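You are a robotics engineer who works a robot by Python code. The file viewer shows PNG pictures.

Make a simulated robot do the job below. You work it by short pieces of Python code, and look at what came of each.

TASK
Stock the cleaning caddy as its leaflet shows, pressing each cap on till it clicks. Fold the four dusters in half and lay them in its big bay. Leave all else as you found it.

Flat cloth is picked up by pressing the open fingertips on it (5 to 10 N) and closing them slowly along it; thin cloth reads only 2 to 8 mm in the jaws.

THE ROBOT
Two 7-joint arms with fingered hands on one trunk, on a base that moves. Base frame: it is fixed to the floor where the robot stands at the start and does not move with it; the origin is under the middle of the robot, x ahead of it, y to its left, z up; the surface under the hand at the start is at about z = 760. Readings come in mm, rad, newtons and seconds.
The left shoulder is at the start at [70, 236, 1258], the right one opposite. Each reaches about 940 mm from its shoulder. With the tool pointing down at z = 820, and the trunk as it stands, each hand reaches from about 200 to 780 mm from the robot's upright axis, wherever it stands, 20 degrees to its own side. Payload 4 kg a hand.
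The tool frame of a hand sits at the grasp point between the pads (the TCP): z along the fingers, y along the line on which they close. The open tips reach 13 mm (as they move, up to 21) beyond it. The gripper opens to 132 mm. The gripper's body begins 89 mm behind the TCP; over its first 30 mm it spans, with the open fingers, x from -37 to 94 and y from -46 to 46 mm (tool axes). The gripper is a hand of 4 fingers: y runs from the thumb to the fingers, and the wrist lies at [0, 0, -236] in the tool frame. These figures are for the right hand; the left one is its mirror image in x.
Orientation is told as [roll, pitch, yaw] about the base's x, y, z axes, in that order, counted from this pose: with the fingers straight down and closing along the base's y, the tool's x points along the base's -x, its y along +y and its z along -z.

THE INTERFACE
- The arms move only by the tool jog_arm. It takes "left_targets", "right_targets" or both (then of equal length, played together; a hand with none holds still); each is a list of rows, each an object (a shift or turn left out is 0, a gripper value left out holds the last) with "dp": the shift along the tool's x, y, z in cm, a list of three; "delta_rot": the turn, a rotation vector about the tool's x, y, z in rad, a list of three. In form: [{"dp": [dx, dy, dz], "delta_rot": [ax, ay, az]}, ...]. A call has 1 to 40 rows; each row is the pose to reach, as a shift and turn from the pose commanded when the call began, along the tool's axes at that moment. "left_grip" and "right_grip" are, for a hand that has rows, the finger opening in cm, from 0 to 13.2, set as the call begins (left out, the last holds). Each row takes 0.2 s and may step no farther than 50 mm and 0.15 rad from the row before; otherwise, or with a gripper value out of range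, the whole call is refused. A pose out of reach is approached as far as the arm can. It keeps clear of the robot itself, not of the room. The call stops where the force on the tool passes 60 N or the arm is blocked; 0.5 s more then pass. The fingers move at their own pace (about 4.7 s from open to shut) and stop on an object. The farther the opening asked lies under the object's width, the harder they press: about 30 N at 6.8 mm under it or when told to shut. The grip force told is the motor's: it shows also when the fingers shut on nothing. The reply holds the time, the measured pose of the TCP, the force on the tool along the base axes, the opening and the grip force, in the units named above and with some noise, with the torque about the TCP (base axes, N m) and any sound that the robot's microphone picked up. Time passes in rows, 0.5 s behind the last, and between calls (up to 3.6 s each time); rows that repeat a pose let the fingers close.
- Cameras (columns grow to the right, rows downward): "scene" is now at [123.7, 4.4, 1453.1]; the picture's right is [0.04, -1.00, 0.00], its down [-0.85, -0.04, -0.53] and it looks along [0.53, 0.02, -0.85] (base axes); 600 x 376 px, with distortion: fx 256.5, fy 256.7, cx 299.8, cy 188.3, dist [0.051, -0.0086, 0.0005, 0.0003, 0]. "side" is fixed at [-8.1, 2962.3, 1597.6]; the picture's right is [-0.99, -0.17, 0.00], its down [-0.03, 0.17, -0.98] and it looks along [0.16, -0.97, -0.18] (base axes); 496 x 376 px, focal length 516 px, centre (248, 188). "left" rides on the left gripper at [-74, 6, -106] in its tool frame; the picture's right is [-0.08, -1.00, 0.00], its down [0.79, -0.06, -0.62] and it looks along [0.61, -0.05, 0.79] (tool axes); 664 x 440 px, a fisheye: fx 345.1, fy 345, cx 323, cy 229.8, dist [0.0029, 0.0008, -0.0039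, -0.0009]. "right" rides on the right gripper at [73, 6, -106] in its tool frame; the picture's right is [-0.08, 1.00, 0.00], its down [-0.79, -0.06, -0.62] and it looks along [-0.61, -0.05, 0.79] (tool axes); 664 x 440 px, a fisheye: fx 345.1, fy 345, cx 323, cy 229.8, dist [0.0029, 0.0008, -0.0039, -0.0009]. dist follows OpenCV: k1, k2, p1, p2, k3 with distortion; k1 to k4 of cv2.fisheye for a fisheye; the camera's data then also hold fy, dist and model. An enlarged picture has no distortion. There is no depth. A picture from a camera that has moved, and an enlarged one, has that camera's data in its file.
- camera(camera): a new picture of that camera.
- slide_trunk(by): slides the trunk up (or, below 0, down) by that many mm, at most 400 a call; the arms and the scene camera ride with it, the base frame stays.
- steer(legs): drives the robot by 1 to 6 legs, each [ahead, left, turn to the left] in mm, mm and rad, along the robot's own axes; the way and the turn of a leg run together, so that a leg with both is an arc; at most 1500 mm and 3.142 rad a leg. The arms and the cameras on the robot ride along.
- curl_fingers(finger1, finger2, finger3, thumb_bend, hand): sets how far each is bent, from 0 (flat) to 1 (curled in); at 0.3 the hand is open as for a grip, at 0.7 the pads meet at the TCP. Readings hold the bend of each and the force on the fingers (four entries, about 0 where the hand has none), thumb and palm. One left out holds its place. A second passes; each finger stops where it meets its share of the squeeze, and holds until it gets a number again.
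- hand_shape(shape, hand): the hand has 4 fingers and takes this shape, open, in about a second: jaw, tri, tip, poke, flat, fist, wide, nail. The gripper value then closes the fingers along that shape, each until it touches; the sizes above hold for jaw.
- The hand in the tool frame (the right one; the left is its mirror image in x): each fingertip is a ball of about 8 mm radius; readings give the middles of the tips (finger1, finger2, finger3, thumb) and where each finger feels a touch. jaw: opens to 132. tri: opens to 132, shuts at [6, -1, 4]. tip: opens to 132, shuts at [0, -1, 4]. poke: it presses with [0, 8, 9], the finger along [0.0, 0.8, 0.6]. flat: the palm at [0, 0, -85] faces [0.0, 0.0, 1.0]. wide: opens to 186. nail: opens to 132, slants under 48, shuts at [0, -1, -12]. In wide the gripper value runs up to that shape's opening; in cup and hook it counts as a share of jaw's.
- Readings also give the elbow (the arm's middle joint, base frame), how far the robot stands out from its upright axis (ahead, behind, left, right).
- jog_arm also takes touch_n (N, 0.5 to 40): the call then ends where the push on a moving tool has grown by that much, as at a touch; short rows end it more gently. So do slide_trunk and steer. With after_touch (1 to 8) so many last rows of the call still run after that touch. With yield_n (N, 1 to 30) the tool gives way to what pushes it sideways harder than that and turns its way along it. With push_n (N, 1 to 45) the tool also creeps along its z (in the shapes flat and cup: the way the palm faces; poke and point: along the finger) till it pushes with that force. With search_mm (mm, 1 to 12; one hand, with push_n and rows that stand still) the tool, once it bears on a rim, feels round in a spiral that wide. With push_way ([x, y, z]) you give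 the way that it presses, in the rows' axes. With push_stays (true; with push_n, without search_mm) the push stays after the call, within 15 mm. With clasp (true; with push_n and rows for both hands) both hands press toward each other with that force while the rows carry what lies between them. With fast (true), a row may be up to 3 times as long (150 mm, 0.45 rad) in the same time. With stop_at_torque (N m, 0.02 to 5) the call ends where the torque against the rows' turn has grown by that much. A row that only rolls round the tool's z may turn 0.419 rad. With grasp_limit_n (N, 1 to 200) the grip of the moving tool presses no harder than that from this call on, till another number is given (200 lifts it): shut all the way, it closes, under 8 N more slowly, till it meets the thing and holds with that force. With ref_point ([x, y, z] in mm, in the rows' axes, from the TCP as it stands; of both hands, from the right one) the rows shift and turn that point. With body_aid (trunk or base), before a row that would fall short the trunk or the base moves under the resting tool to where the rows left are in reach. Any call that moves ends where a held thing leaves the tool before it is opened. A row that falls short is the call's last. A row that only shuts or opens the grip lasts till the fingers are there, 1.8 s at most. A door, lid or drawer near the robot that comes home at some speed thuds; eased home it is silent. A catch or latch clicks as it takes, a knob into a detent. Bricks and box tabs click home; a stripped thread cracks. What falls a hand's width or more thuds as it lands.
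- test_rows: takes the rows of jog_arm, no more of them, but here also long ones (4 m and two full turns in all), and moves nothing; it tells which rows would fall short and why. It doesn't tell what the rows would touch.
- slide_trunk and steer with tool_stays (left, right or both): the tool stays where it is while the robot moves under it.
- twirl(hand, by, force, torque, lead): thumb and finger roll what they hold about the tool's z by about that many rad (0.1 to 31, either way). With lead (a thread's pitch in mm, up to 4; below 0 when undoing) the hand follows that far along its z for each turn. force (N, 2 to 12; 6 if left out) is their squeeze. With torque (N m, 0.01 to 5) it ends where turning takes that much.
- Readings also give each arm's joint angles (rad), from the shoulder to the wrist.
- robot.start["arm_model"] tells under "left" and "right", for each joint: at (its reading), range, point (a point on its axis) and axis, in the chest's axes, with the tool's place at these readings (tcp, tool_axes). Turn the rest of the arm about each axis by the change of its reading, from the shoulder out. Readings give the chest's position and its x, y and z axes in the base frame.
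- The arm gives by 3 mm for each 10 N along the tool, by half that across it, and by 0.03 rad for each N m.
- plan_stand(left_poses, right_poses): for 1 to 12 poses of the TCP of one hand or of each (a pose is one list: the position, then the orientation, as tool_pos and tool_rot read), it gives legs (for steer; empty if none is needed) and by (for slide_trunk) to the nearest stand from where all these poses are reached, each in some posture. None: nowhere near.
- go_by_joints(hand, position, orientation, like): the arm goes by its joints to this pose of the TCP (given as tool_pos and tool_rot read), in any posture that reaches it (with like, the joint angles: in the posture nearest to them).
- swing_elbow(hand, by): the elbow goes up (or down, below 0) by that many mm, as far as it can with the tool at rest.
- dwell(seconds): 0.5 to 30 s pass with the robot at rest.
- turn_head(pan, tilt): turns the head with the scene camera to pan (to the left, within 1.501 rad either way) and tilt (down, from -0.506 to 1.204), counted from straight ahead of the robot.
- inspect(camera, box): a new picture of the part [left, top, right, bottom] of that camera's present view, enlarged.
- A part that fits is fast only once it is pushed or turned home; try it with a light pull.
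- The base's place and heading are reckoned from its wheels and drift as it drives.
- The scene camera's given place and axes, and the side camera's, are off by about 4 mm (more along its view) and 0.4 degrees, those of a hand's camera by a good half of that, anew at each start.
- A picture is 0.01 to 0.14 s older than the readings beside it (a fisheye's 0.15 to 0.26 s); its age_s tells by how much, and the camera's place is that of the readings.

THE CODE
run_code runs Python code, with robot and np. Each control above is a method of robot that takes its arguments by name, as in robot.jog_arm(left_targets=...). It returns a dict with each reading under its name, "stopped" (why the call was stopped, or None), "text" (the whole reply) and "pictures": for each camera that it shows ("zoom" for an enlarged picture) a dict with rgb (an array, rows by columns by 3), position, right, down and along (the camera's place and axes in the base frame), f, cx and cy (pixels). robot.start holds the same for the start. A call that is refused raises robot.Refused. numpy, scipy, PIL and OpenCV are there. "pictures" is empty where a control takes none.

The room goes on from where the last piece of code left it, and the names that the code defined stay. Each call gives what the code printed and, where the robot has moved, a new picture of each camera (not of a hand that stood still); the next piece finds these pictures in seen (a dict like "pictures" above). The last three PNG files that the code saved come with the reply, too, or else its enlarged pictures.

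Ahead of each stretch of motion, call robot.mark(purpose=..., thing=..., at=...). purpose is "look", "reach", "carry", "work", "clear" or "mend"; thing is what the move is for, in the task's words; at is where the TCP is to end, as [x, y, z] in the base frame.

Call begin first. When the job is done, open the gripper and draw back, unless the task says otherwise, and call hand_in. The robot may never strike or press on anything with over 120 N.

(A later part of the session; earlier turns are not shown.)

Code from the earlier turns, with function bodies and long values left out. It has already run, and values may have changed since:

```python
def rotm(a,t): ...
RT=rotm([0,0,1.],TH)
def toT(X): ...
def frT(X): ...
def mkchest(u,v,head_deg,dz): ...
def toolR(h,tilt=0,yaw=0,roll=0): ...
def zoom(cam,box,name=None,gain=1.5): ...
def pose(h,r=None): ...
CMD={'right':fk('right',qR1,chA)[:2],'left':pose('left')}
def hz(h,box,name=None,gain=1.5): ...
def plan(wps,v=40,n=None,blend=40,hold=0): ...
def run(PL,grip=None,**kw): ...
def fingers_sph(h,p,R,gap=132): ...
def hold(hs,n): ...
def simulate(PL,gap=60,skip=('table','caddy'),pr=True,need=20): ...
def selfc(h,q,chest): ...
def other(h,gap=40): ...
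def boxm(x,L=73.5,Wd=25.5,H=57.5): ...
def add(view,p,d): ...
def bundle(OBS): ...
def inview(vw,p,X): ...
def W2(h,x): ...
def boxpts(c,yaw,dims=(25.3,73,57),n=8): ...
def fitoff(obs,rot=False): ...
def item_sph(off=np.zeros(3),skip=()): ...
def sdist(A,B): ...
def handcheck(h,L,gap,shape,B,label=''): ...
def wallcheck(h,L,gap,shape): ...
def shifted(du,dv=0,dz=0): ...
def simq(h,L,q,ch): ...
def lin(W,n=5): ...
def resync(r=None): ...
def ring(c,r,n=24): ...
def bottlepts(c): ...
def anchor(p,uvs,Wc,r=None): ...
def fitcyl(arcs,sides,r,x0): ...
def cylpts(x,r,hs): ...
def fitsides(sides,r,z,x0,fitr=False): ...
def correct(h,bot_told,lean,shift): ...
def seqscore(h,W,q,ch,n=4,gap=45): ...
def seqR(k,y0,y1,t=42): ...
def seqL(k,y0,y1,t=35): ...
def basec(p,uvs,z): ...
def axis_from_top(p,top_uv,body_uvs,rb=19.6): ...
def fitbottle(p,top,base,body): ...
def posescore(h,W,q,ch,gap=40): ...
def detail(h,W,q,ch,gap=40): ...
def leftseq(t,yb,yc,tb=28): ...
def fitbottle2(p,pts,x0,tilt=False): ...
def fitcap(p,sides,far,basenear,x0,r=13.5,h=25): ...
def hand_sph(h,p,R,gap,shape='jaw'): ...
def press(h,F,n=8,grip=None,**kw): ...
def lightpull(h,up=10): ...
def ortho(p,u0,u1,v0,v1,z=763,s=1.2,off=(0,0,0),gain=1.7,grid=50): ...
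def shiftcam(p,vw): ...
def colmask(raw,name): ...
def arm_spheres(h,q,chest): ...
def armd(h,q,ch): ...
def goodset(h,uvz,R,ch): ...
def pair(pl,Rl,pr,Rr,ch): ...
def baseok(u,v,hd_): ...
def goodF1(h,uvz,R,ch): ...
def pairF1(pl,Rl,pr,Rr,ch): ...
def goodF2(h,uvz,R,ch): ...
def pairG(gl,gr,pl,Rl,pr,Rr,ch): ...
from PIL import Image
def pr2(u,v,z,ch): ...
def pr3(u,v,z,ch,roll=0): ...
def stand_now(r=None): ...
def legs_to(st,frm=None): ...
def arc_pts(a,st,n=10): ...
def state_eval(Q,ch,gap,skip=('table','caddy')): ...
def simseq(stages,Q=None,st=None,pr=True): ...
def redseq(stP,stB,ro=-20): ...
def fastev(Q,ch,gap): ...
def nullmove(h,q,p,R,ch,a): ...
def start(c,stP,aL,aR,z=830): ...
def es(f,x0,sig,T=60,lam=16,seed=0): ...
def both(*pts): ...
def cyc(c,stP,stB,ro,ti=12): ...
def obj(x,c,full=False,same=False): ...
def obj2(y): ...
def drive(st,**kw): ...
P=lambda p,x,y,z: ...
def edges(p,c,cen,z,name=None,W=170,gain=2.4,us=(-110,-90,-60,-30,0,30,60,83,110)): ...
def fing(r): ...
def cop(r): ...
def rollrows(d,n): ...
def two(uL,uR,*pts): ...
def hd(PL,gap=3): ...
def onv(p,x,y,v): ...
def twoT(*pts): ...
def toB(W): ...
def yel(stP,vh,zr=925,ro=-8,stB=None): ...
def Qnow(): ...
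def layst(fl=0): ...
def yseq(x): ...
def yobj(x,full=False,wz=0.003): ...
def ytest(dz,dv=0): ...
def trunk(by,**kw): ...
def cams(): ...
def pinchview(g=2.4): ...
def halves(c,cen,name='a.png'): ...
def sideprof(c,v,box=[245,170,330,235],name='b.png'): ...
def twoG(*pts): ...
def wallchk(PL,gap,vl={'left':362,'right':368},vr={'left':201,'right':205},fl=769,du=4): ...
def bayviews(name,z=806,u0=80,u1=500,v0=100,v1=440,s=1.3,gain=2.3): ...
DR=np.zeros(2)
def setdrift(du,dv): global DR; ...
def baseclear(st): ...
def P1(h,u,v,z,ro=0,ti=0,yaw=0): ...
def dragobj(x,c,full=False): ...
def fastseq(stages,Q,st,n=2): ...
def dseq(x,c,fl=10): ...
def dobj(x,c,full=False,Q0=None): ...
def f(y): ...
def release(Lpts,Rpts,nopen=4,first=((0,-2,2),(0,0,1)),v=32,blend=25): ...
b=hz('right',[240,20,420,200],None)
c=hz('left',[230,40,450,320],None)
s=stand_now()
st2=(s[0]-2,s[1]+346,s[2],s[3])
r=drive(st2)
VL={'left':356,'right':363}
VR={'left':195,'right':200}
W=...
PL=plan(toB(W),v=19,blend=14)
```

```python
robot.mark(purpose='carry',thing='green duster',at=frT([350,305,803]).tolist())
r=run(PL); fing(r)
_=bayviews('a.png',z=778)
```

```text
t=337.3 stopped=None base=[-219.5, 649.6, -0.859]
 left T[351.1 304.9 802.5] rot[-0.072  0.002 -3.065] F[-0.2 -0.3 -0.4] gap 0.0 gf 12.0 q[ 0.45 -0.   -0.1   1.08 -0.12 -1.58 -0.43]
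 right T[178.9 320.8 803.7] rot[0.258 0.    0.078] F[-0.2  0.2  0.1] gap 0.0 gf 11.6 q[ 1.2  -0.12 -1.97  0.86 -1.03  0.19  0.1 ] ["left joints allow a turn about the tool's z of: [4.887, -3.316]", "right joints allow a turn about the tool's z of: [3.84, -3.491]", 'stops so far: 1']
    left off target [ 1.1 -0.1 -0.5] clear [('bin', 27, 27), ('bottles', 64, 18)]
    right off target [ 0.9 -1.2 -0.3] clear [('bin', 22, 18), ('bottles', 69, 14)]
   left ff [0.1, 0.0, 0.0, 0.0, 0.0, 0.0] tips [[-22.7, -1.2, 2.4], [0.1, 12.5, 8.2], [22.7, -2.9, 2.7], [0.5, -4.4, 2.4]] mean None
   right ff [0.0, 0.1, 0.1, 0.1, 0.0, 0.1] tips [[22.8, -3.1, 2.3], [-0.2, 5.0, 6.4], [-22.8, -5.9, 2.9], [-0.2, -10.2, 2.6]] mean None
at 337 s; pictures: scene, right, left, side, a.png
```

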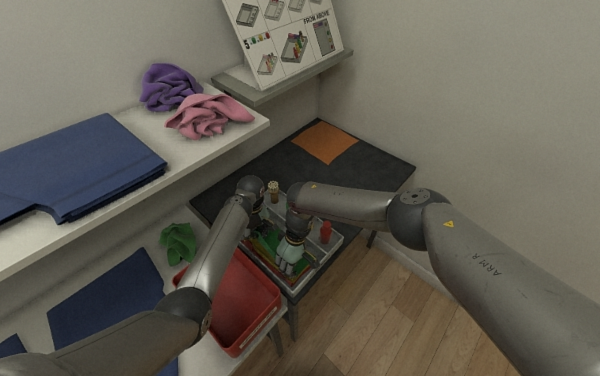

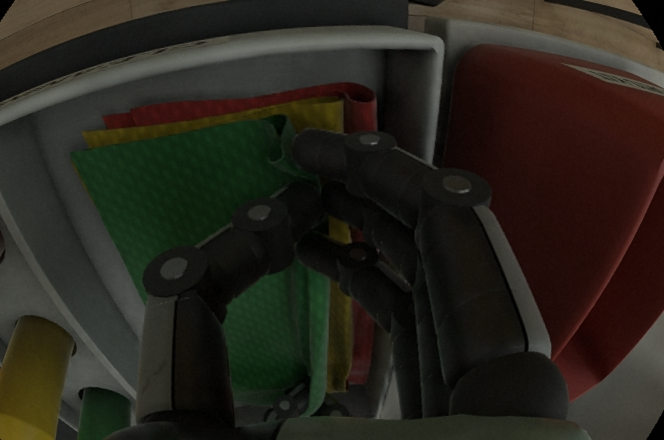

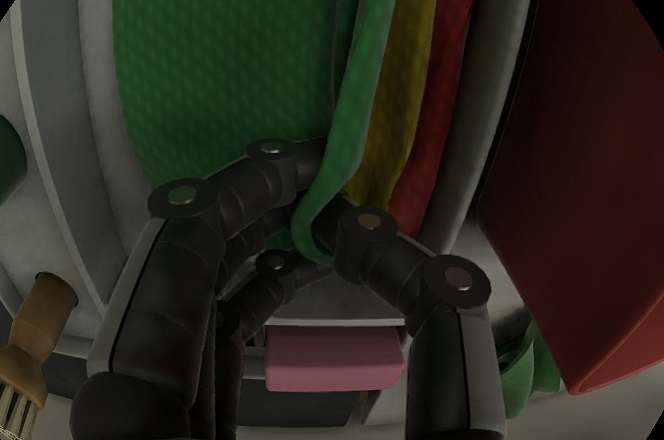

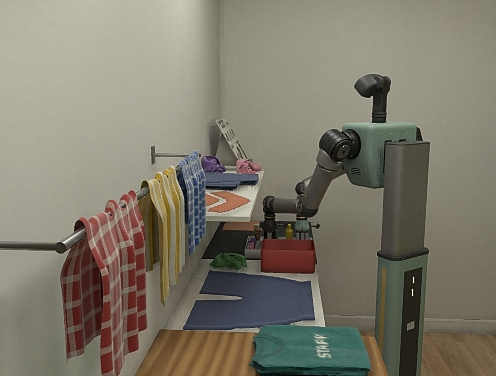

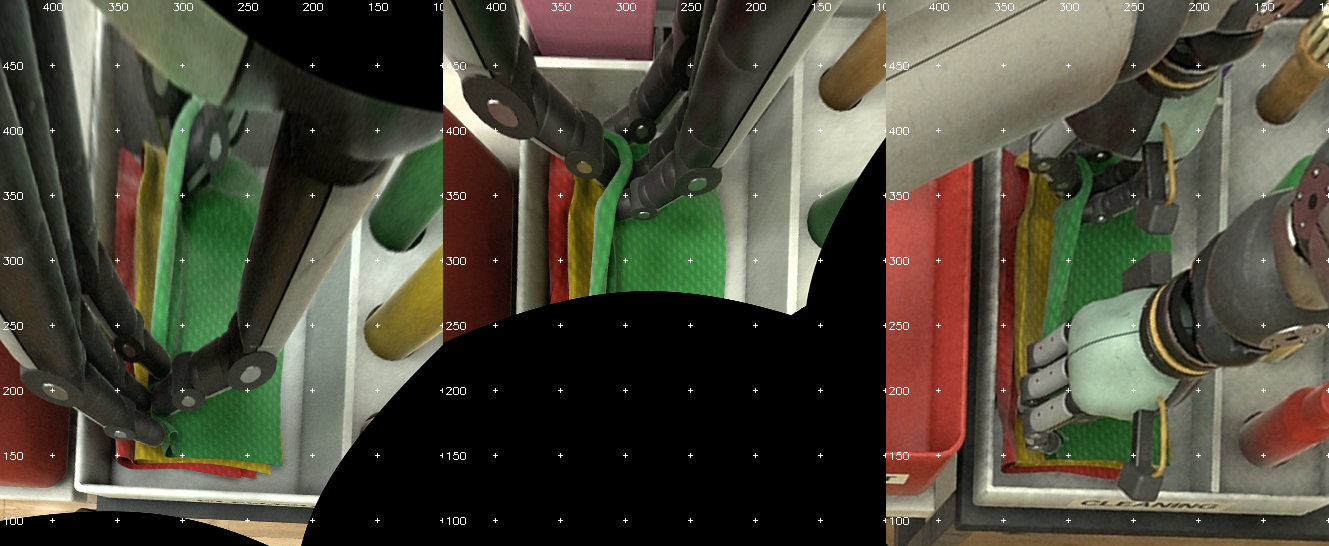

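```python
setdrift(4,-18)
def handsd(Q,ch,gap):
    SS={}
    for h in Q:
        S2,p,R,_=arm_spheres(h,Q[h],ch); SS[h]=np.vstack([S2[8:],fingers_sph(h,p,R,gap)[[0,2,3,5,6,8,9,11]]])
    return sdist(SS['left'],SS['right'])[0]
def dseq2(x,c=(539,-289),fl=22):
    hd_,u,v,dz,uE,vE,uw,vw,zw,dzc,ro,vl,vr=x; d=DR; st=(u+d[0],v+d[1],hd_,dz); dzc=min(dzc,190); stC=(*st[:3],dzc); cu,cv=c[0]+d[0],c[1]+d[1]; uE+=d[0]; vE+=d[1]; vl+=d[1]
    return [('ret','arms',{'left':[P1('left',350,328,835,20),P1('left',335,vr,938,-5,6)],'right':[P1('right',179,333,840,20),P1('right',uw,vw,zw,-5,6)]},20),
      ('drive','base',(*st[:3],stand_now()[3]),20),('trunk','base',st,20),
      ('reach','arms',{'left':[P1('left',cu-100,cv+3,800),P1('left',cu-100,cv+3,772)]},40),
      ('drag','arms',{'left':[P1('left',uE,vE,772)]},40),
      ('pre','arms',{'left':[P1('left',uE+180,vE-10,800),P1('left',uE+180,vE-10,772)],'right':[P1('right',uE+2,vE,820),P1('right',uE+2,vE,772)]},52),
      ('lift','arms',twoT((uE+172,uE-2,vE,vE,835,835,0,3),(326+d[0],153+d[0],vl,vl,1025-dzc+dz,1025-dzc+dz,ro,12)),3),('trunk','base',stC,3),
      ('drive','base',(st[0],st[1]+232+d[1]-vl,hd_,dzc),3),
      ('lay','arms',twoT((335+d[0],163+d[0],232+d[1],232+d[1],945,945,-8,13),(344+d[0],173+d[0],232+d[1],232+d[1],870+fl,870+fl,0,8),(345+d[0],174+d[0],335+d[1],335+d[1],786+fl,786+fl,12,0)),3)]
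def dobj2(x,full=False):
    S=dseq2(x); M1,Q1=fastseq(S[:5],Qnow(),stand_now()); hh=handsd(Q1,mkchest(*S[2][2]),52); M2,Q=fastseq(S[5:],Q1,S[2][2]); M=np.vstack([M1,M2])
    b=min(baseclear(S[2][2]),baseclear((S[2][2][0],400+DR[1],x[0])))
    sc=-np.log(np.exp(-np.minimum(M,3)*5).sum()+np.exp(-min(hh/25,3)*5)*3)/5
    return (M.min(0).round(2),round(b),hh) if full else -sc+max(0,20-b)*0.05+max(0,160-x[4])*0.05+max(0,925-x[8])*0.05+max(0,x[4]-215)*0.05+0.0005*abs(x[3]-129)+0.002*abs(x[5]+280)+0.0005*abs(x[7]-300)
x0=[-57,-167,176,-6,189,-280,40,340,930,123,-17,-285,215]
(b,xo),g=es(dobj2,x0,[2.5,8,15,20,15,15,20,25,10,15,4,20,20],T=150,lam=20); print(g,round(b,2),xo.round(0),dobj2(xo,True))
_=simseq(dseq2(xo))
```

```text
124 -0.33 [ -58. -168.  184.  -13.  189. -280.   99.  300.  925.  103.  -17. -307.  193.] (array([0.77, 1.04, 1.19, 1.04, 1.33, 1.33, 1.  ]), 20, 39.8)
ret      lt(16, 'bin', 28) lm(0.2, 6) rt(11, 'bin', 25) rm(0.25, 5) as(72.1, 9, 10) hs(7.0, 3, 15) E0.2 
         [ 0.62 -0.08 -0.21  1.17 -0.07 -1.67 -0.34] [ 1.42  0.22 -1.88  1.76 -1.22 -0.34  0.58]
drive    lt(32, 'bottles', 29) lm(0.32, 2) rt(33, 'bottles', 26) rm(0.25, 5) as(95.7, 7, 10) hs(95.7, 7, 0) E0.0 
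         [ 0.62 -0.08 -0.21  1.17 -0.07 -1.67 -0.34] [ 1.42  0.22 -1.88  1.76 -1.22 -0.34  0.58]
trunk    lt(39, 'arm', -1) lm(0.32, 2) rt(52, 'rwall', 5) rm(0.25, 5) as(95.7, 7, 10) hs(95.7, 7, 0) E0.0 
         [ 0.62 -0.08 -0.21  1.17 -0.07 -1.67 -0.34] [ 1.42  0.22 -1.88  1.76 -1.22 -0.34  0.58]
reach    lt(43, 'arm', -1) lm(0.33, 2) rt(52, 'rwall', 5) rm(0.25, 5) as(110.9, 6, 10) hs(110.9, 6, 0) E0.1 
         [ 0.94  0.05  0.03  0.55 -0.1  -1.49 -0.51] [ 1.42  0.22 -1.88  1.76 -1.22 -0.34  0.58]
drag     lt(23, 'arm', -1) lm(0.2, 6) rt(52, 'rwall', 5) rm(0.25, 5) as(39.7, 8, 10) hs(39.7, 8, 0) E0.1 
         [ 0.46 -0.16 -0.29  1.33 -0.02 -1.81 -0.21] [ 1.42  0.22 -1.88  1.76 -1.22 -0.34  0.58]
pre      lt(26, 'arm', -1) lm(0.2, 6) rt(50, 'arm', -1) rm(0.18, 2) as(42.2, 8, 10) hs(15.6, 3, 15) E0.2 
         [ 0.75 -0.03 -0.02  0.89 -0.09 -1.64 -0.43] [ 1.41 -0.22 -1.97  0.72 -1.21  0.16 -0.  ]
lift     lt(45, 'arm', -1) lm(0.18, 6) rt(53, 'arm', -1) rm(0.21, 2) as(72.3, 9, 10) hs(10.9, 3, 15) E0.0 
         [ 0.56 -0.03 -0.17  1.56 -0.06 -1.77 -0.29] [ 1.66  0.16 -1.81  1.57 -1.26 -0.27  0.36]
trunk    lt(45, 'arm', -1) lm(0.24, 6) rt(57, 'rwall', 5) rm(0.21, 5) as(86.1, 9, 10) hs(20.2, 3, 15) E0.0 
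         [ 0.56 -0.03 -0.17  1.56 -0.06 -1.77 -0.29] [ 1.66  0.16 -1.81  1.57 -1.26 -0.27  0.36]
drive    lt(23, 'shelfU', 17) lm(0.24, 6) rt(89, 'arm', -1) rm(0.21, 5) as(86.1, 9, 10) hs(20.2, 3, 15) E0.0 
         [ 0.56 -0.03 -0.17  1.56 -0.06 -1.77 -0.29] [ 1.66  0.16 -1.81  1.57 -1.26 -0.27  0.36]
lay      lt(8, 'bottles', 25) lm(0.25, 6) rt(11, 'bottles', 28) rm(0.16, 2) as(74.8, 9, 10) hs(6.6, 3, 15) E0.0 
         [ 0.6   0.02 -0.12  0.91 -0.12 -1.7  -0.37] [ 1.23 -0.24 -1.99  0.63 -1.12  0.27 -0.05]
at 337 s; pictures: none, as the robot has not moved
```

```python
xo2=xo.copy(); xo2[6]=72; xo2[7]=305; print(dobj2(xo2,True))
def release2(Lf,Rf,Lpts,Rpts,n=5,v=32,blend=20):
    "open while sweeping to Lf/Rf, then retreat"
    A=plan(toB({'left':[Lf],'right':[Rf]}),v=30,n=n,blend=5); keep=dict(CMD)
    for h in A: CMD[h]=A[h][-1]
    B=plan(toB({'left':Lpts,'right':Rpts}),v=v,blend=blend); CMD.update(keep)
    return {h:A[h]+B[h] for h in A}
PL=release2(P1('left',350,329,806,20),P1('right',178,335,804,21),
   [P1('left',350,331,822,21),P1('left',350,327,848,18),P1('left',343,280,905,6,4),P1('left',335,195,938,-5,6)],
   [P1('right',177,337,820,21),P1('right',175,333,850,18),P1('right',135,318,905,6,4),P1('right',72,305,927,-5,6)],n=6)
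simulate(PL,22,skip=('table','caddy','bottles'),need=10); print(hd(PL,22)); wallchk({h:L[2:] for h,L in PL.items()},20,VL,VR,fl=782)
```

```text
(array([0.77, 1.04, 1.19, 1.04, 2.07, 2.07, 1.  ]), 20, 58.7)
 sim left 16 rows clear (12, 'bin', 27, 6) margin (0.17, 6, 9) err 0.1 q [ 0.62 -0.08 -0.21  1.18 -0.06 -1.67 -0.35]
 sim right 16 rows clear (7, 'bin', 18, 6) margin (0.23, 5, 15) err 0.2 q [ 1.42  0.27 -1.88  1.86 -1.24 -0.38  0.62]
Traceback (most recent call last):
  File "code223", line 11, in <module>
    simulate(PL,22,skip=('table','caddy','bottles'),need=10); print(hd(PL,22)); wallchk({h:L[2:] for h,L in PL.items()},20,VL,VR,fl=782)
    ~~~~~~~~^^^^^^^^^^^^^^^^^^^^^^^^^^^^^^^^^^^^^^^^^^^^^^^^
  File "code35", line 26, in simulate
    if not ok and need>-99: raise RuntimeError('sim gate')
                            ^^^^^^^^^^^^^^^^^^^^^^^^^^^^^^
RuntimeError: sim gate
at 337 s; pictures: none, as the robot has not moved
```

```python
PL=release2(P1('left',350,328,806,21),P1('right',178,332,805,23),
   [P1('left',350,330,822,22),P1('left',350,325,848,19),P1('left',343,280,905,6,4),P1('left',335,195,938,-5,6)],
   [P1('right',177,333,820,23),P1('right',175,329,850,20),P1('right',135,314,905,6,4),P1('right',72,305,927,-5,6)],n=6)
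simulate(PL,22,skip=('table','caddy','bottles'),need=10); print(hd(PL,22)); wallchk({h:L[2:] for h,L in PL.items()},20,VL,VR,fl=782)
robot.mark(purpose='clear',thing='green duster',at=frT([335,195,938]).tolist())
r=run(PL,{'left':21,'right':21})
_=bayviews('a.png',z=780)
ps=zoom('scene',[232,205,330,295],'b.png',2.4)
```

```text
sim left 16 rows clear (14, 'bin', 27, 6) margin (0.16, 6, 9) err 0.1 q [ 0.62 -0.08 -0.21  1.18 -0.06 -1.67 -0.35]
 sim right 16 rows clear (12, 'bin', 19, 6) margin (0.22, 5, 15) err 0.2 q [ 1.41  0.28 -1.87  1.86 -1.25 -0.38  0.62]
[6, 6, 6, 6, 6, 6, 6, 8, 15, 31, 49, 74, 102, 122, 136, 141]
   left {'lwall': 0, 'div': 61, 'near': 156, 'far': 24, 'bin': 11, 'floor': 3, 'caps': 34, 'bodies': 61}
   right {'lwall': 3, 'div': 59, 'near': 18, 'far': 187, 'bin': 16, 'floor': 2, 'caps': 72, 'bodies': 75}
t=341.5 stopped=None base=[-219.5, 649.6, -0.859]
 left T[334.9 194.3 937.6] rot[ 0.084  0.103 -3.052] F[-0.3 -0.1 -0.3] gap 21.6 gf 0.0 q[ 0.61 -0.08 -0.21  1.19 -0.07 -1.68 -0.34]
 right T[ 72.8 305.  926.6] rot[-0.089 -0.106  0.089] F[-0.3 -0.1  0.2] gap 22.0 gf 0.0 q[ 1.42  0.27 -1.89  1.87 -1.24 -0.38  0.64] ["left joints allow a turn about the tool's z of: [4.189, -3.665]", "right joints allow a turn about the tool's z of: [2.443, -3.84]", 'stops so far: 1']
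    left off target [-0.1 -0.7 -0.4] clear [('bottles', 35, 26), ('shelfU', 36, 12)]
    right off target [ 0.8  0.  -0.4] clear [('bin', 66, 26), ('bottles', 128, 28)]
at 342 s; pictures: scene, right, left, side, a.png, b.png
```

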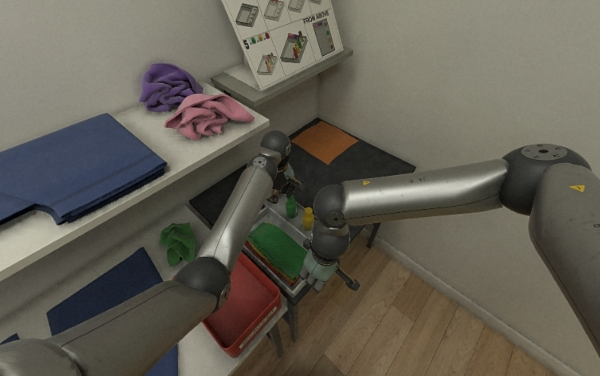

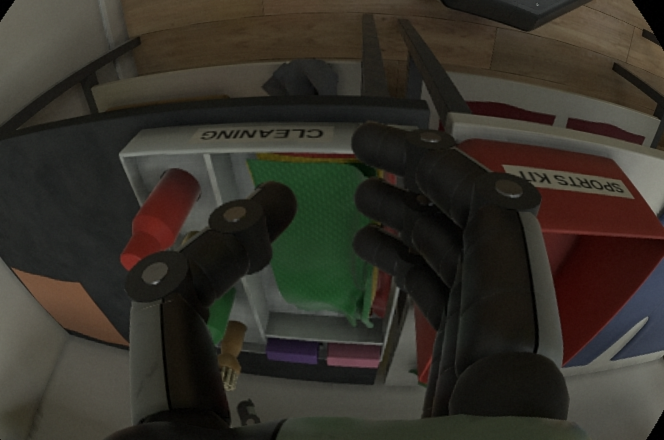

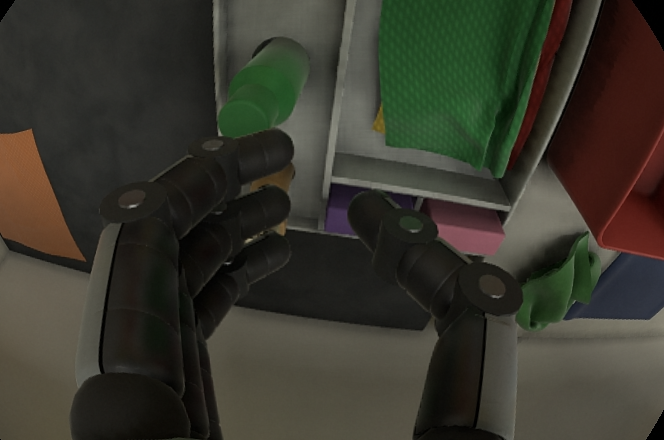

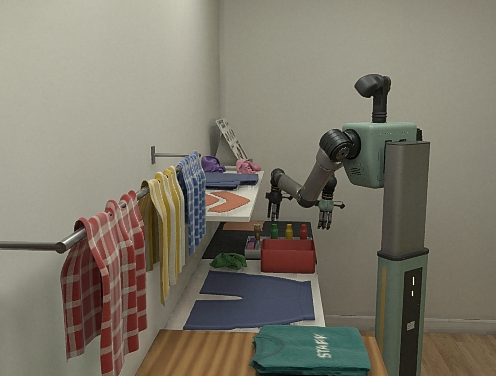

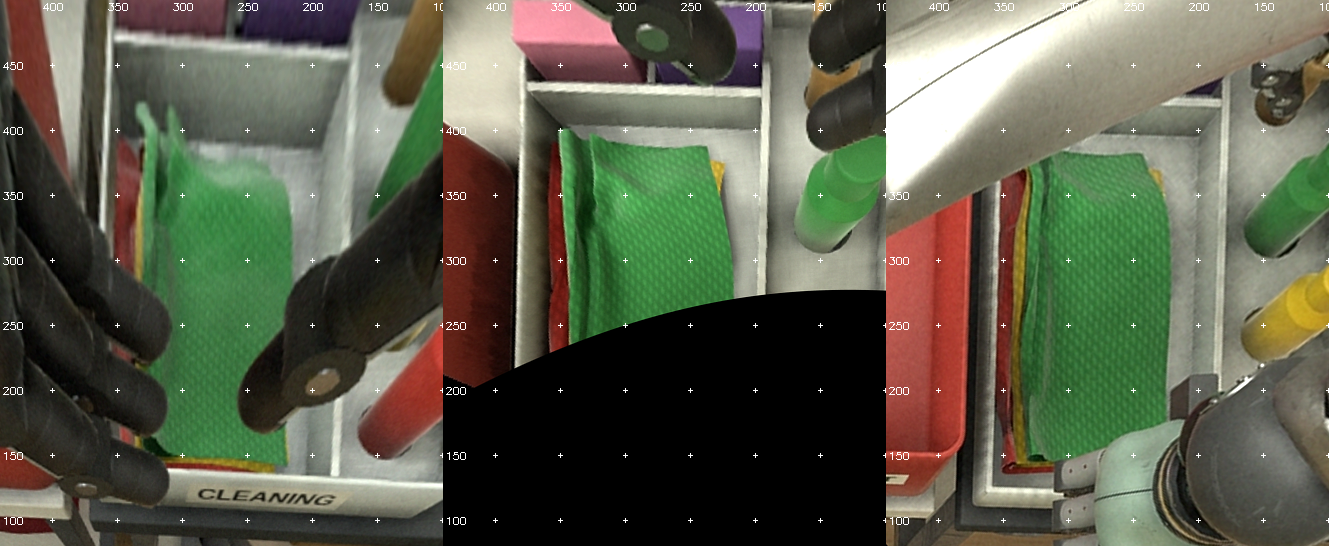

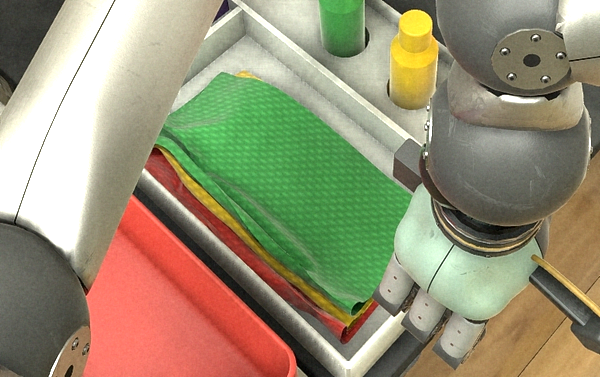

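```python
a=hz('right',[235,140,315,220],None); b=hz('left',[360,80,530,190],None)
Image.fromarray(np.clip(np.hstack([a['rgb'],b['rgb']]).astype(float)*3.2,0,255).astype(np.uint8)).save('a.png')
c=hz('right',[265,255,385,340],'b.png',3.0)
```

```text
at 342 s; pictures: a.png, b.png
```

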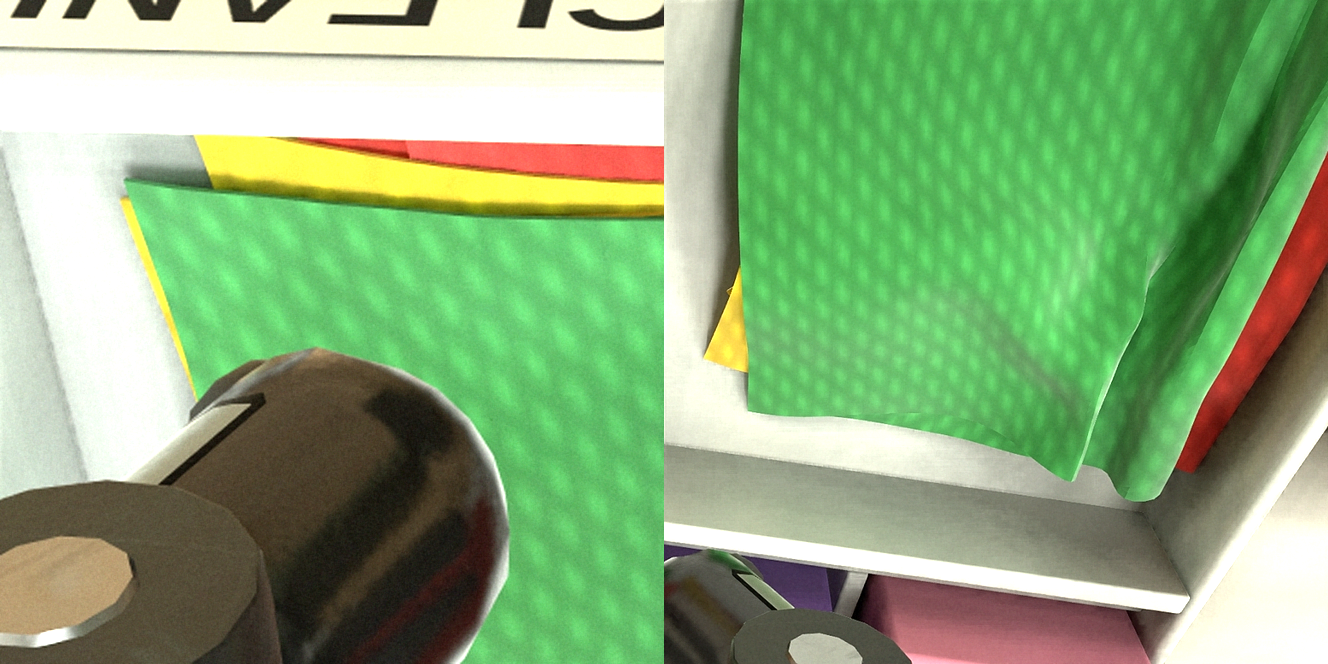

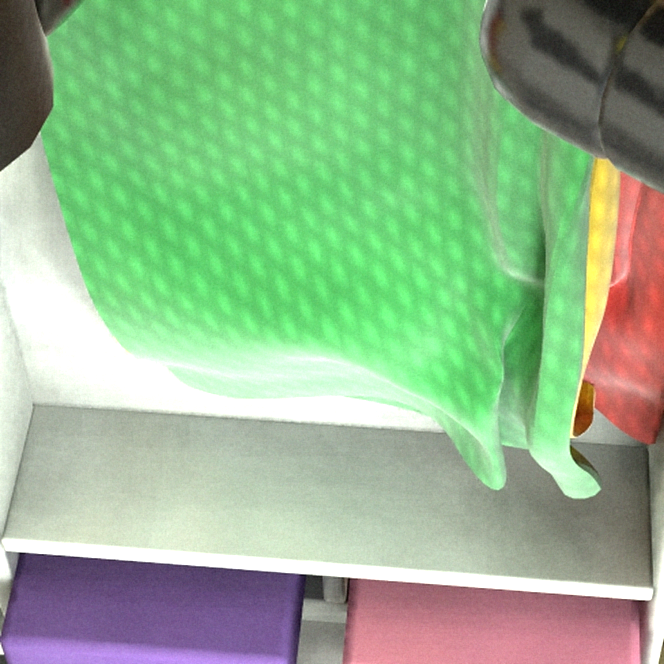

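```python
stO=(-168+3,184-16,-58,128.5)
_=simseq([('drive','base',stO,21),('trunk','base',(*stO[:3],-13),21)]); print([round(baseclear(s)) for s in arc_pts(stand_now(),stO)])
robot.mark(purpose='reach',thing='orange duster',at=frT([440,-305,778]).tolist())
r=drive(stO)
pr_,pl_=cams(); ps=zoom('scene',[150,110,380,300],None)
ims=[ortho(p,90,710,-500,0,z=760,s=1.0,gain=g) for p,g in ((pl_,2.4),(ps,1.9))]
Image.fromarray(np.hstack([i[0] for i in ims])).save('a.png')
_=edges(pl_,'orange',(540,-305),760,None,us=(-125,-115,-100,-80,0,80))
```

```text
drive    lt(36, 'bottles', 29) lm(0.32, 2) rt(47, 'rwall', 5) rm(0.23, 5) as(117.6, 6, 10) hs(117.5, 7, 5) E0.0 
         [ 0.61 -0.08 -0.21  1.19 -0.07 -1.68 -0.34] [ 1.42  0.27 -1.89  1.87 -1.24 -0.38  0.64]
trunk    lt(39, 'arm', -1) lm(0.32, 2) rt(47, 'rwall', 5) rm(0.23, 5) as(117.6, 6, 10) hs(117.5, 7, 5) E0.0 
         [ 0.61 -0.08 -0.21  1.19 -0.07 -1.68 -0.34] [ 1.42  0.27 -1.89  1.87 -1.24 -0.38  0.64]
[55, 46, 36, 26, 16, 16, 17, 35, 60, 81]
leg [ 405.593 -279.782   -0.075]
t=344.7 stopped=None base=[-185.5, 155.0, -0.942]
 left T[ 284.7 -340.9  938.2] rot[ 0.091  0.107 -3.14 ] F[-0.4 -0.4 -0.5] gap 21.6 gf 0.0 q[ 0.61 -0.08 -0.21  1.2  -0.07 -1.68 -0.34]
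 right T[  32.9 -207.8  927.4] rot[-0.091 -0.106  0.002] F[-0.2  0.   0.1] gap 22.0 gf 0.1 q[ 1.42  0.27 -1.89  1.88 -1.24 -0.38  0.64] ['stops so far: 1']
[-168.8  167.2  -58.7  129.5]
  u 415: v -188.0 .. -439.5 mid -313.8 w 251.5
  u 425: v -189.5 .. -395.0 mid -292.2 w 205.5
  u 440: v -190.5 .. -396.5 mid -293.5 w 206.0
  u 460: v -191.5 .. -412.0 mid -301.8 w 220.5
  u 540: v -286.0 .. -419.5 mid -352.8 w 133.5
  u 620: v -203.5 .. -453.5 mid -328.5 w 250.0
  v -405: u 390.0 .. 644.5
  v -305: u 397.0 .. 659.5
  v -205: u 398.5 .. 656.5
at 345 s; pictures: scene, right, left, side, a.png
```

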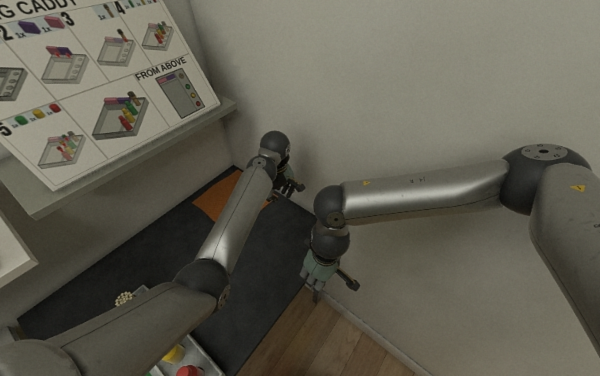

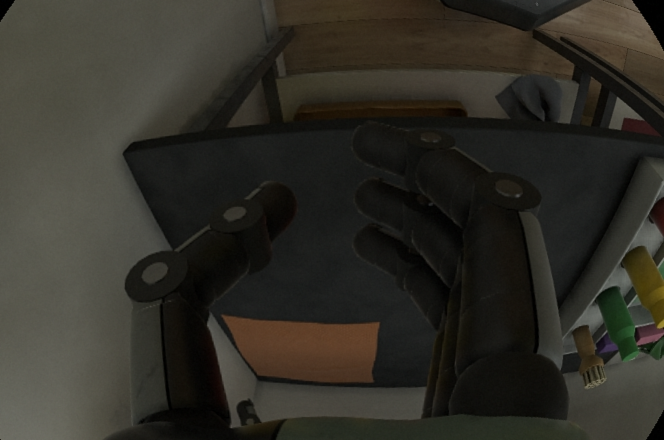

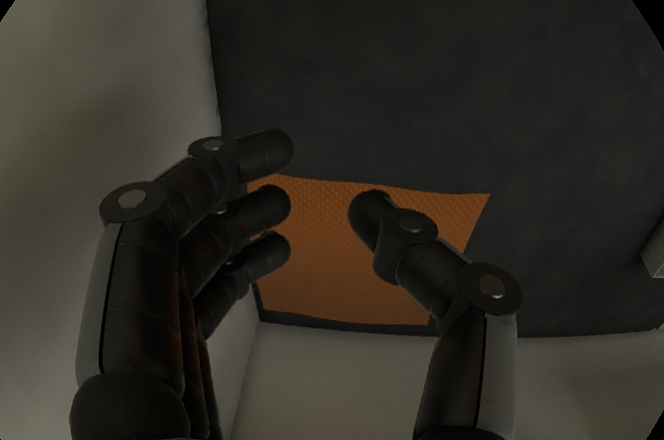

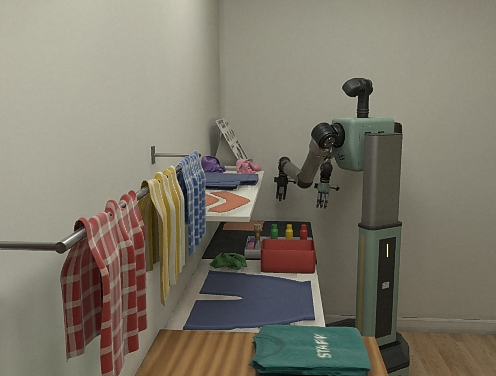

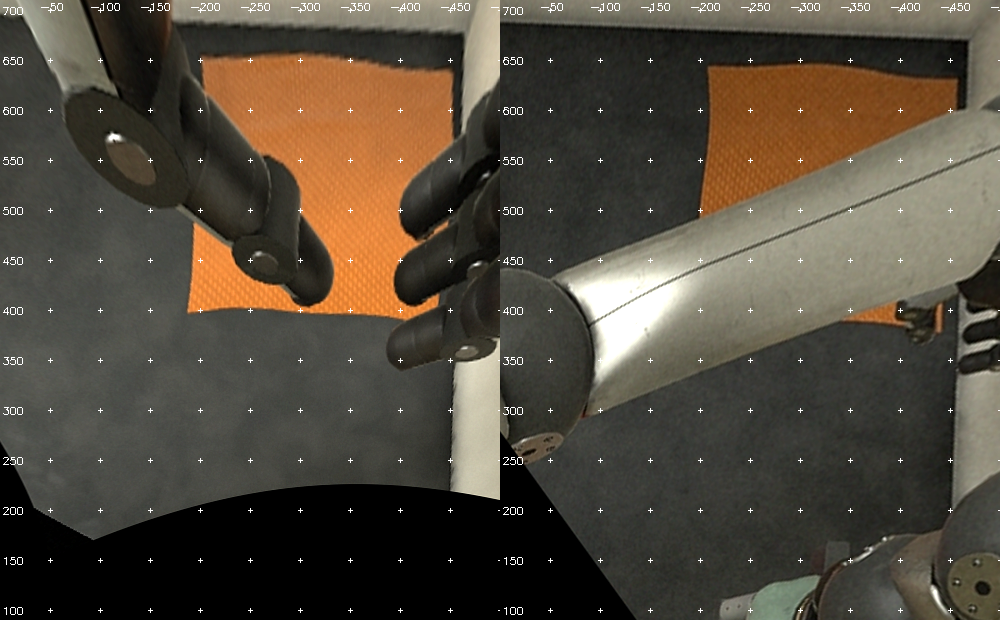

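```python
setdrift(-6,-25); s=stand_now()
def oseq(dz,uE,vE,dzc,vl,ro=-17):
    st=(*s[:3],dz); stC=(*s[:3],dzc)
    return [('trunk','base',st,20),
      ('reach','arms',{'left':[P1('left',410,-316,800,0,0,-2),P1('left',428,-314,778,0,0,-2),P1('left',428,-314,771,0,0,-2)]},52),
      ('drag','arms',{'left':[P1('left',uE,vE,772,0,0,0)]},52),
      ('pre','arms',{'left':[P1('left',uE+10,vE,790,0,0,-2),P1('left',uE+180,vE-14,798,0,0,-4),P1('left',uE+180,vE-14,772,0,0,-4)],'right':[P1('right',35,-215,820,-3,4),P1('right',uE-10,vE,810,0,0,-4),P1('right',uE+2,vE,772,0,0,-4)]},52),
      ('lift','arms',twoT((uE+172,uE-2,vE-8,vE,835,835,0,3),(320,147,vl,vl,1025-dzc+dz,1025-dzc+dz,ro,12)),3),('trunk','base',stC,3),
      ('drive','base',(s[0]+8,s[1]+215-vl,s[2],dzc),3),
      ('lay','arms',twoT((340,168,215,215,945,945,-8,13),(349,178,215,215,892,892,0,8),(350,178,318,318,810,810,12,0)),3)]
_=simseq(oseq(-15,180,-295,105,-315))
```

```text
trunk    lt(39, 'arm', -1) lm(0.32, 2) rt(54, 'rwall', 5) rm(0.23, 5) as(118.7, 6, 10) hs(117.3, 7, 5) E0.0 
         [ 0.61 -0.08 -0.21  1.2  -0.07 -1.68 -0.34] [ 1.42  0.27 -1.89  1.88 -1.24 -0.38  0.64]
reach    lt(42, 'arm', -1) lm(0.32, 6) rt(54, 'rwall', 5) rm(0.23, 5) as(131.3, 6, 10) hs(131.3, 6, 0) E0.1 
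         [ 0.94  0.04  0.02  0.55 -0.11 -1.49 -0.52] [ 1.42  0.27 -1.89  1.88 -1.24 -0.38  0.64]
drag     lt(23, 'arm', -1) lm(0.18, 6) rt(54, 'rwall', 5) rm(0.23, 5) as(66.1, 8, 10) hs(55.8, 8, 5) E0.1 
         [ 0.44 -0.15 -0.29  1.36 -0.02 -1.83 -0.2 ] [ 1.42  0.27 -1.89  1.88 -1.24 -0.38  0.64]
pre      lt(23, 'arm', -1) lm(0.14, 6) rt(50, 'rwall', 5) rm(0.18, 5) as(67.1, 8, 10) hs(14.3, 3, 15) E0.2 
         [ 0.73 -0.03 -0.01  0.93 -0.12 -1.66 -0.47] [ 1.41 -0.21 -1.96  0.76 -1.21  0.14  0.07]
lift     lt(39, 'bottles', 5) lm(0.17, 6) rt(54, 'arm', -1) rm(0.21, 5) as(72.5, 9, 10) hs(12.6, 3, 15) E0.2 
         [ 0.53 -0.01 -0.17  1.61 -0.06 -1.79 -0.3 ] [ 1.66  0.15 -1.82  1.59 -1.26 -0.27  0.38]
trunk    lt(46, 'arm', -1) lm(0.22, 6) rt(68, 'rwall', 5) rm(0.21, 5) as(86.3, 9, 10) hs(20.2, 3, 15) E0.0 
         [ 0.53 -0.01 -0.17  1.61 -0.06 -1.79 -0.3 ] [ 1.66  0.15 -1.82  1.59 -1.26 -0.27  0.38]
drive    lt(16, 'shelfU', 17) lm(0.22, 6) rt(88, 'arm', -1) rm(0.21, 5) as(86.3, 9, 10) hs(20.2, 3, 15) E0.0 
         [ 0.53 -0.01 -0.17  1.61 -0.06 -1.79 -0.3 ] [ 1.66  0.15 -1.82  1.59 -1.26 -0.27  0.38]
lay      lt(10, 'bin', 27) lm(0.23, 6) rt(10, 'bin', 18) rm(0.15, 2) as(75.0, 9, 10) hs(7.6, 3, 15) E0.0 
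         [ 0.55  0.03 -0.1   0.99 -0.11 -1.73 -0.38] [ 1.23 -0.25 -1.99  0.67 -1.12  0.25 -0.03]
at 345 s; pictures: none, as the robot has not moved
```

```python
r=trunk(-144)
assert r['stopped'] is None
RLd=toolR('left',0,-2,0.6)
PL=plan({'left':[(frT([405,-317,796]),RLd),(frT([428,-314,790]),RLd),(frT([428,-314,777.5]),RLd)]},v=32,blend=16)
QQ=simulate(PL,52,need=25)
r=run(PL,{'left':52},grasp_limit_n=28)
r=run(hold(['left'],5),push_n=6.5); _=cop(r)
```

```text
t=347.1 stopped=None base=[-185.5, 154.8, -0.942]
 left T[ 284.6 -341.8  794.7] rot[ 0.091  0.107 -3.14 ] F[-0.3 -0.3 -0.5] gap 21.6 gf 0.1 q[ 0.61 -0.08 -0.22  1.2  -0.03 -1.68 -0.37]
 right T[  32.6 -208.6  783.8] rot[-0.089 -0.106  0.001] F[-0.2  0.2 -0.3] gap 22.0 gf 0.1 q[ 1.42  0.27 -1.88  1.87 -1.24 -0.38  0.64] ['stops so far: 1']
[-169.3  166.2  -58.7  -13.8]
 sim left 8 rows clear (43, 'rwall', 18, 0) margin (0.32, 2, 0) err 0.1 q [ 0.95  0.04  0.02  0.56 -0.08 -1.52 -0.54]
t=349.8 stopped=None base=[-185.5, 154.8, -0.942]
 left T[ 428.3 -313.7  775.9] rot[-0.014  0.004 -3.098] F[-0.3 -0.3 -0.6] gap 51.8 gf 0.1 q[ 0.92  0.04  0.01  0.61 -0.09 -1.54 -0.53] ["left joints allow a turn about the tool's z of: [2.967, -4.189]", 'stops so far: 1']
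    left off target [ 0.3  0.3 -1.6] clear [('rwall', 67, 18), ('shelfL', 122, 12)]
t=351.3 stopped=None base=[-185.5, 154.8, -0.942]
 left T[ 428.4 -314.2  773.1] rot[-0.005  0.002 -3.1  ] F[-1.6  1.2  6.6] gap 51.6 gf 0.0 q[ 0.93  0.04  0.02  0.59 -0.09 -1.52 -0.54] ["left joints allow a turn about the tool's z of: [2.967, -4.189]", 'stops so far: 1']
    left off target [ 0.4 -0.2 -4.4] clear [('rwall', 66, 18), ('shelfL', 125, 12)]
   left F [-1.5  1.3  6.6] cop v -30 u -2
   right F [-0.3  0.1  0. ] cop v -26 u 52
at 351 s; pictures: scene, right, left, side
```

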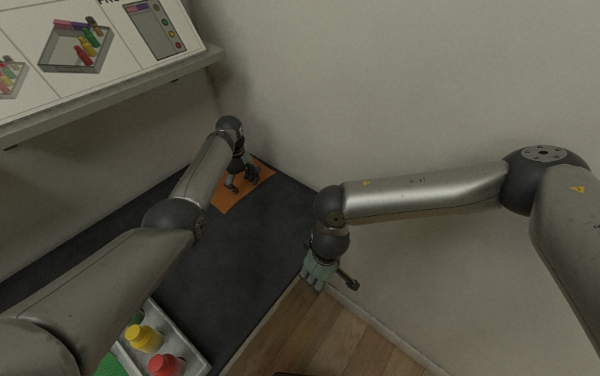

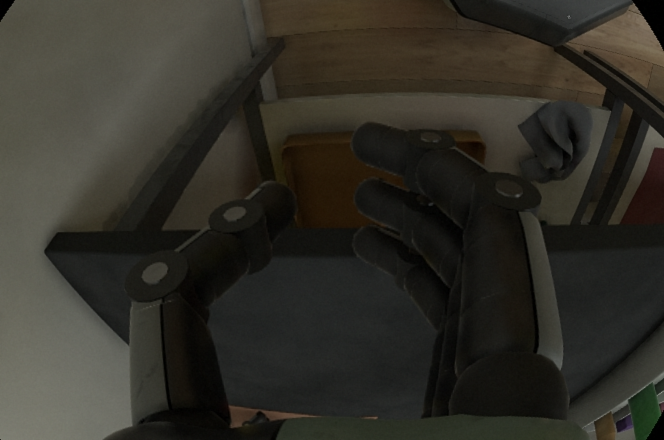

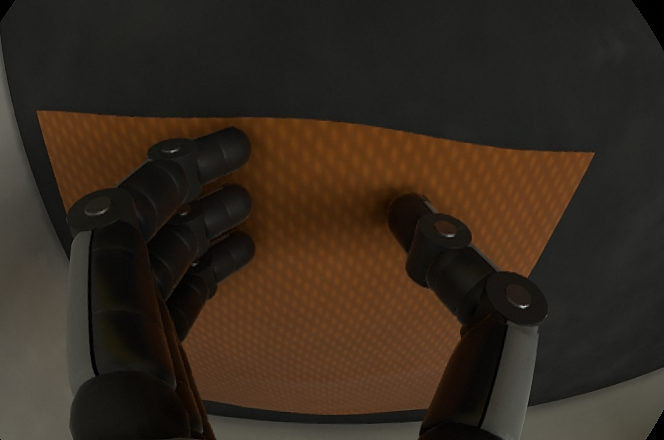

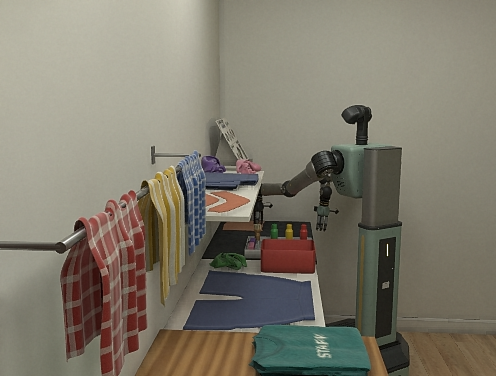

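```python
p0,R0d=CMD['left']; R1=rotm(RT[:,0],-0.010)@R0d
PL=plan({'left':[(p0+frT([-6,0.4,0]),R1),(p0+frT([-230,13,0]),R1)]},v=22,blend=4)
simulate(PL,52,need=20); handcheck('left',PL['left'],52,'jaw',np.vstack([other('right',22),hand_sph('right',*pose('right'),22)]),'to right')
robot.mark(purpose='work',thing='orange duster',at=frT([198,-301,773]).tolist())
r=run(PL,push_n=6.5); _=cop(r)
pr_,pl_=cams(); ps=zoom('scene',[200,160,350,310],None)
ims=[ortho(p,110,470,-480,-130,z=760,s=1.3,gain=g) for p,g in ((pr_,2.4),(pl_,2.4),(ps,1.9))]
Image.fromarray(np.hstack([i[0] for i in ims])).save('a.png')
```

```text
sim left 13 rows clear (43, 'bottles', 5, 12) margin (0.2, 6, 12) err 0.0 q [ 0.47 -0.14 -0.26  1.32 -0.01 -1.81 -0.28]
   to right [257, 239, 220, 201, 183, 165, 147, 130, 114, 99, 86, 79, 76] (76.4, 25, 54)
t=354.4 stopped=None base=[-185.5, 154.8, -0.942]
 left T[ 199.  -301.7  771.7] rot[-0.003  0.005 -3.098] F[ 3.3 -0.2  4.8] gap 53.2 gf 0.0 q[ 0.48 -0.14 -0.27  1.32 -0.01 -1.82 -0.26] ["left joints allow a turn about the tool's z of: [1.571, -4.363]", 'stops so far: 1']
    left off target [ 0.7 -0.6 -1.4] clear [('bottles', 43, 5), ('chest', 52, 4)]
   left F [ 3.3 -0.5  4.8] cop v 23 u 8
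   right F [-0.4 -0.1 -0.4] cop v 4 u 86
at 354 s; pictures: scene, left, side, a.png
```

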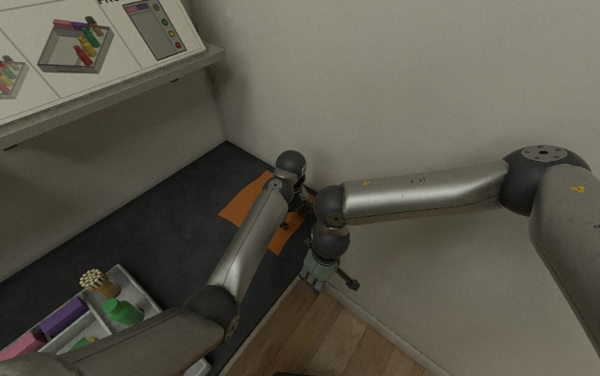

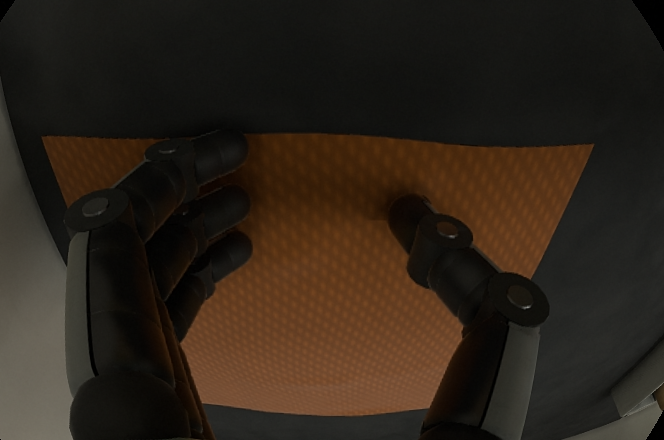

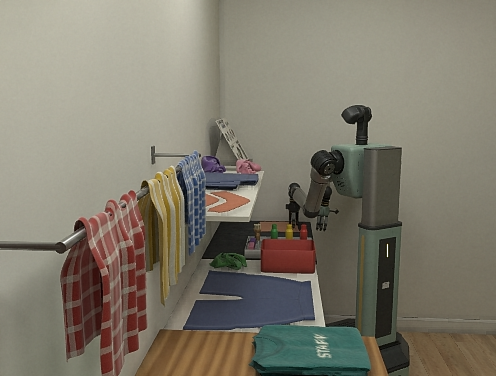

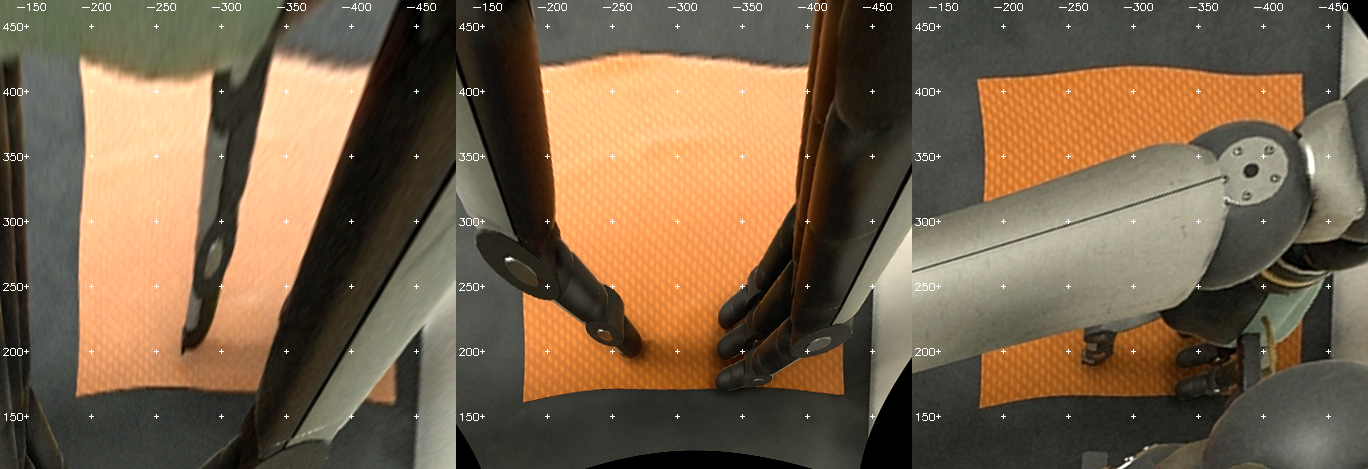

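```python
RLo=toolR('left',0,0,0.1); RRo=toolR('right',0,0,1.75)
p0,R0d=CMD['left']
PL=plan({'left':[(p0+frT([2,0,17]),R0d),(frT([290,-305,800]),RLo),(frT([382,-308,800]),RLo),(frT([382,-308,798]),RLo)],
         'right':[(CMD['right'][0]+frT([0,-3,14]),CMD['right'][1]),(frT([75,-245,815]),toolR('right',4,0,-3)),(frT([180,-302,808]),RRo),(frT([202,-308,796]),RRo)]},v=34,blend=25)
simulate(PL,52,need=22); print(hd(PL,52)); print(min(toT(p)[2] for p,R in PL['right']))
robot.mark(purpose='reach',thing='orange duster',at=frT([382,-308,772]).tolist())
r=run(PL,{'left':52,'right':52},grasp_limit_n=28)
pr_,pl_=cams()
print('right'); i1=edges(pr_,'orange',(298,-305),760.5,us=(-120,-110,-98,-80))
print('left'); i2=edges(pl_,'orange',(298,-305),759.5,us=(20,40,60,83,110))
Image.fromarray(np.hstack([i1,i2])).save('a.png')
```

```text
sim left 11 rows clear (46, 'bottles', 5, 0) margin (0.16, 6, 1) err 0.1 q [ 0.78 -0.01  0.01  0.92 -0.08 -1.7  -0.47]
 sim right 11 rows clear (52, 'rwall', 5, 1) margin (0.05, 2, 10) err 0.2 q [ 1.42 -0.35 -2.04  0.47 -1.25  0.33 -0.12]
[77, 75, 76, 79, 75, 62, 50, 41, 30, 18, 14]
790.3
t=357.7 stopped=None base=[-185.5, 154.8, -0.942]
 left T[ 381.1 -307.   794.4] rot[ 0.002 -0.009 -3.063] F[-0.2 -0.4 -0.4] gap 51.6 gf 0.1 q[ 0.76 -0.01  0.02  0.96 -0.09 -1.72 -0.47]
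 right T[ 202.5 -308.5  795. ] rot[0.03  0.    0.084] F[-0.3  0.3  0.2] gap 51.6 gf 0.0 q[ 1.45 -0.3  -2.03  0.58 -1.23  0.31 -0.06] ["left joints allow a turn about the tool's z of: [3.665, -2.967]", "right joints allow a turn about the tool's z of: [1.745, -3.491]", 'stops so far: 1']
    left off target [-0.9  1.  -3.6] clear [('rwall', 75, 18), ('chest', 107, 4)]
    right off target [ 0.5 -0.5 -1. ] clear [('rwall', 71, 27), ('chest', 139, 4)]
right
  u 178: v -182.0 .. -427.0 mid -304.5 w 245.0
  u 188: v -182.5 .. -427.0 mid -304.8 w 244.5
  u 200: v -183.0 .. -427.0 mid -305.0 w 244.0
  u 218: v -183.0 .. -428.0 mid -305.5 w 245.0
  v -405: u 161.5 .. 408.5
  v -305: u 166.0 .. 420.5
  v -205: u 164.0 .. 468.0
left
  u 318: v -181.5 .. -436.5 mid -309.0 w 255.0
  u 338: v -183.0 .. -435.0 mid -309.0 w 252.0
  u 358: v -182.5 .. -433.0 mid -307.8 w 250.5
  u 381: v -181.0 .. -431.5 mid -306.2 w 250.5
  u 408: v -177.0 .. -440.5 mid -308.8 w 263.5
  v -405: u 299.0 .. 407.0
  v -305: u 305.0 .. 425.5
  v -205: u 279.5 .. 457.0
at 358 s; pictures: scene, right, left, side, a.png
```

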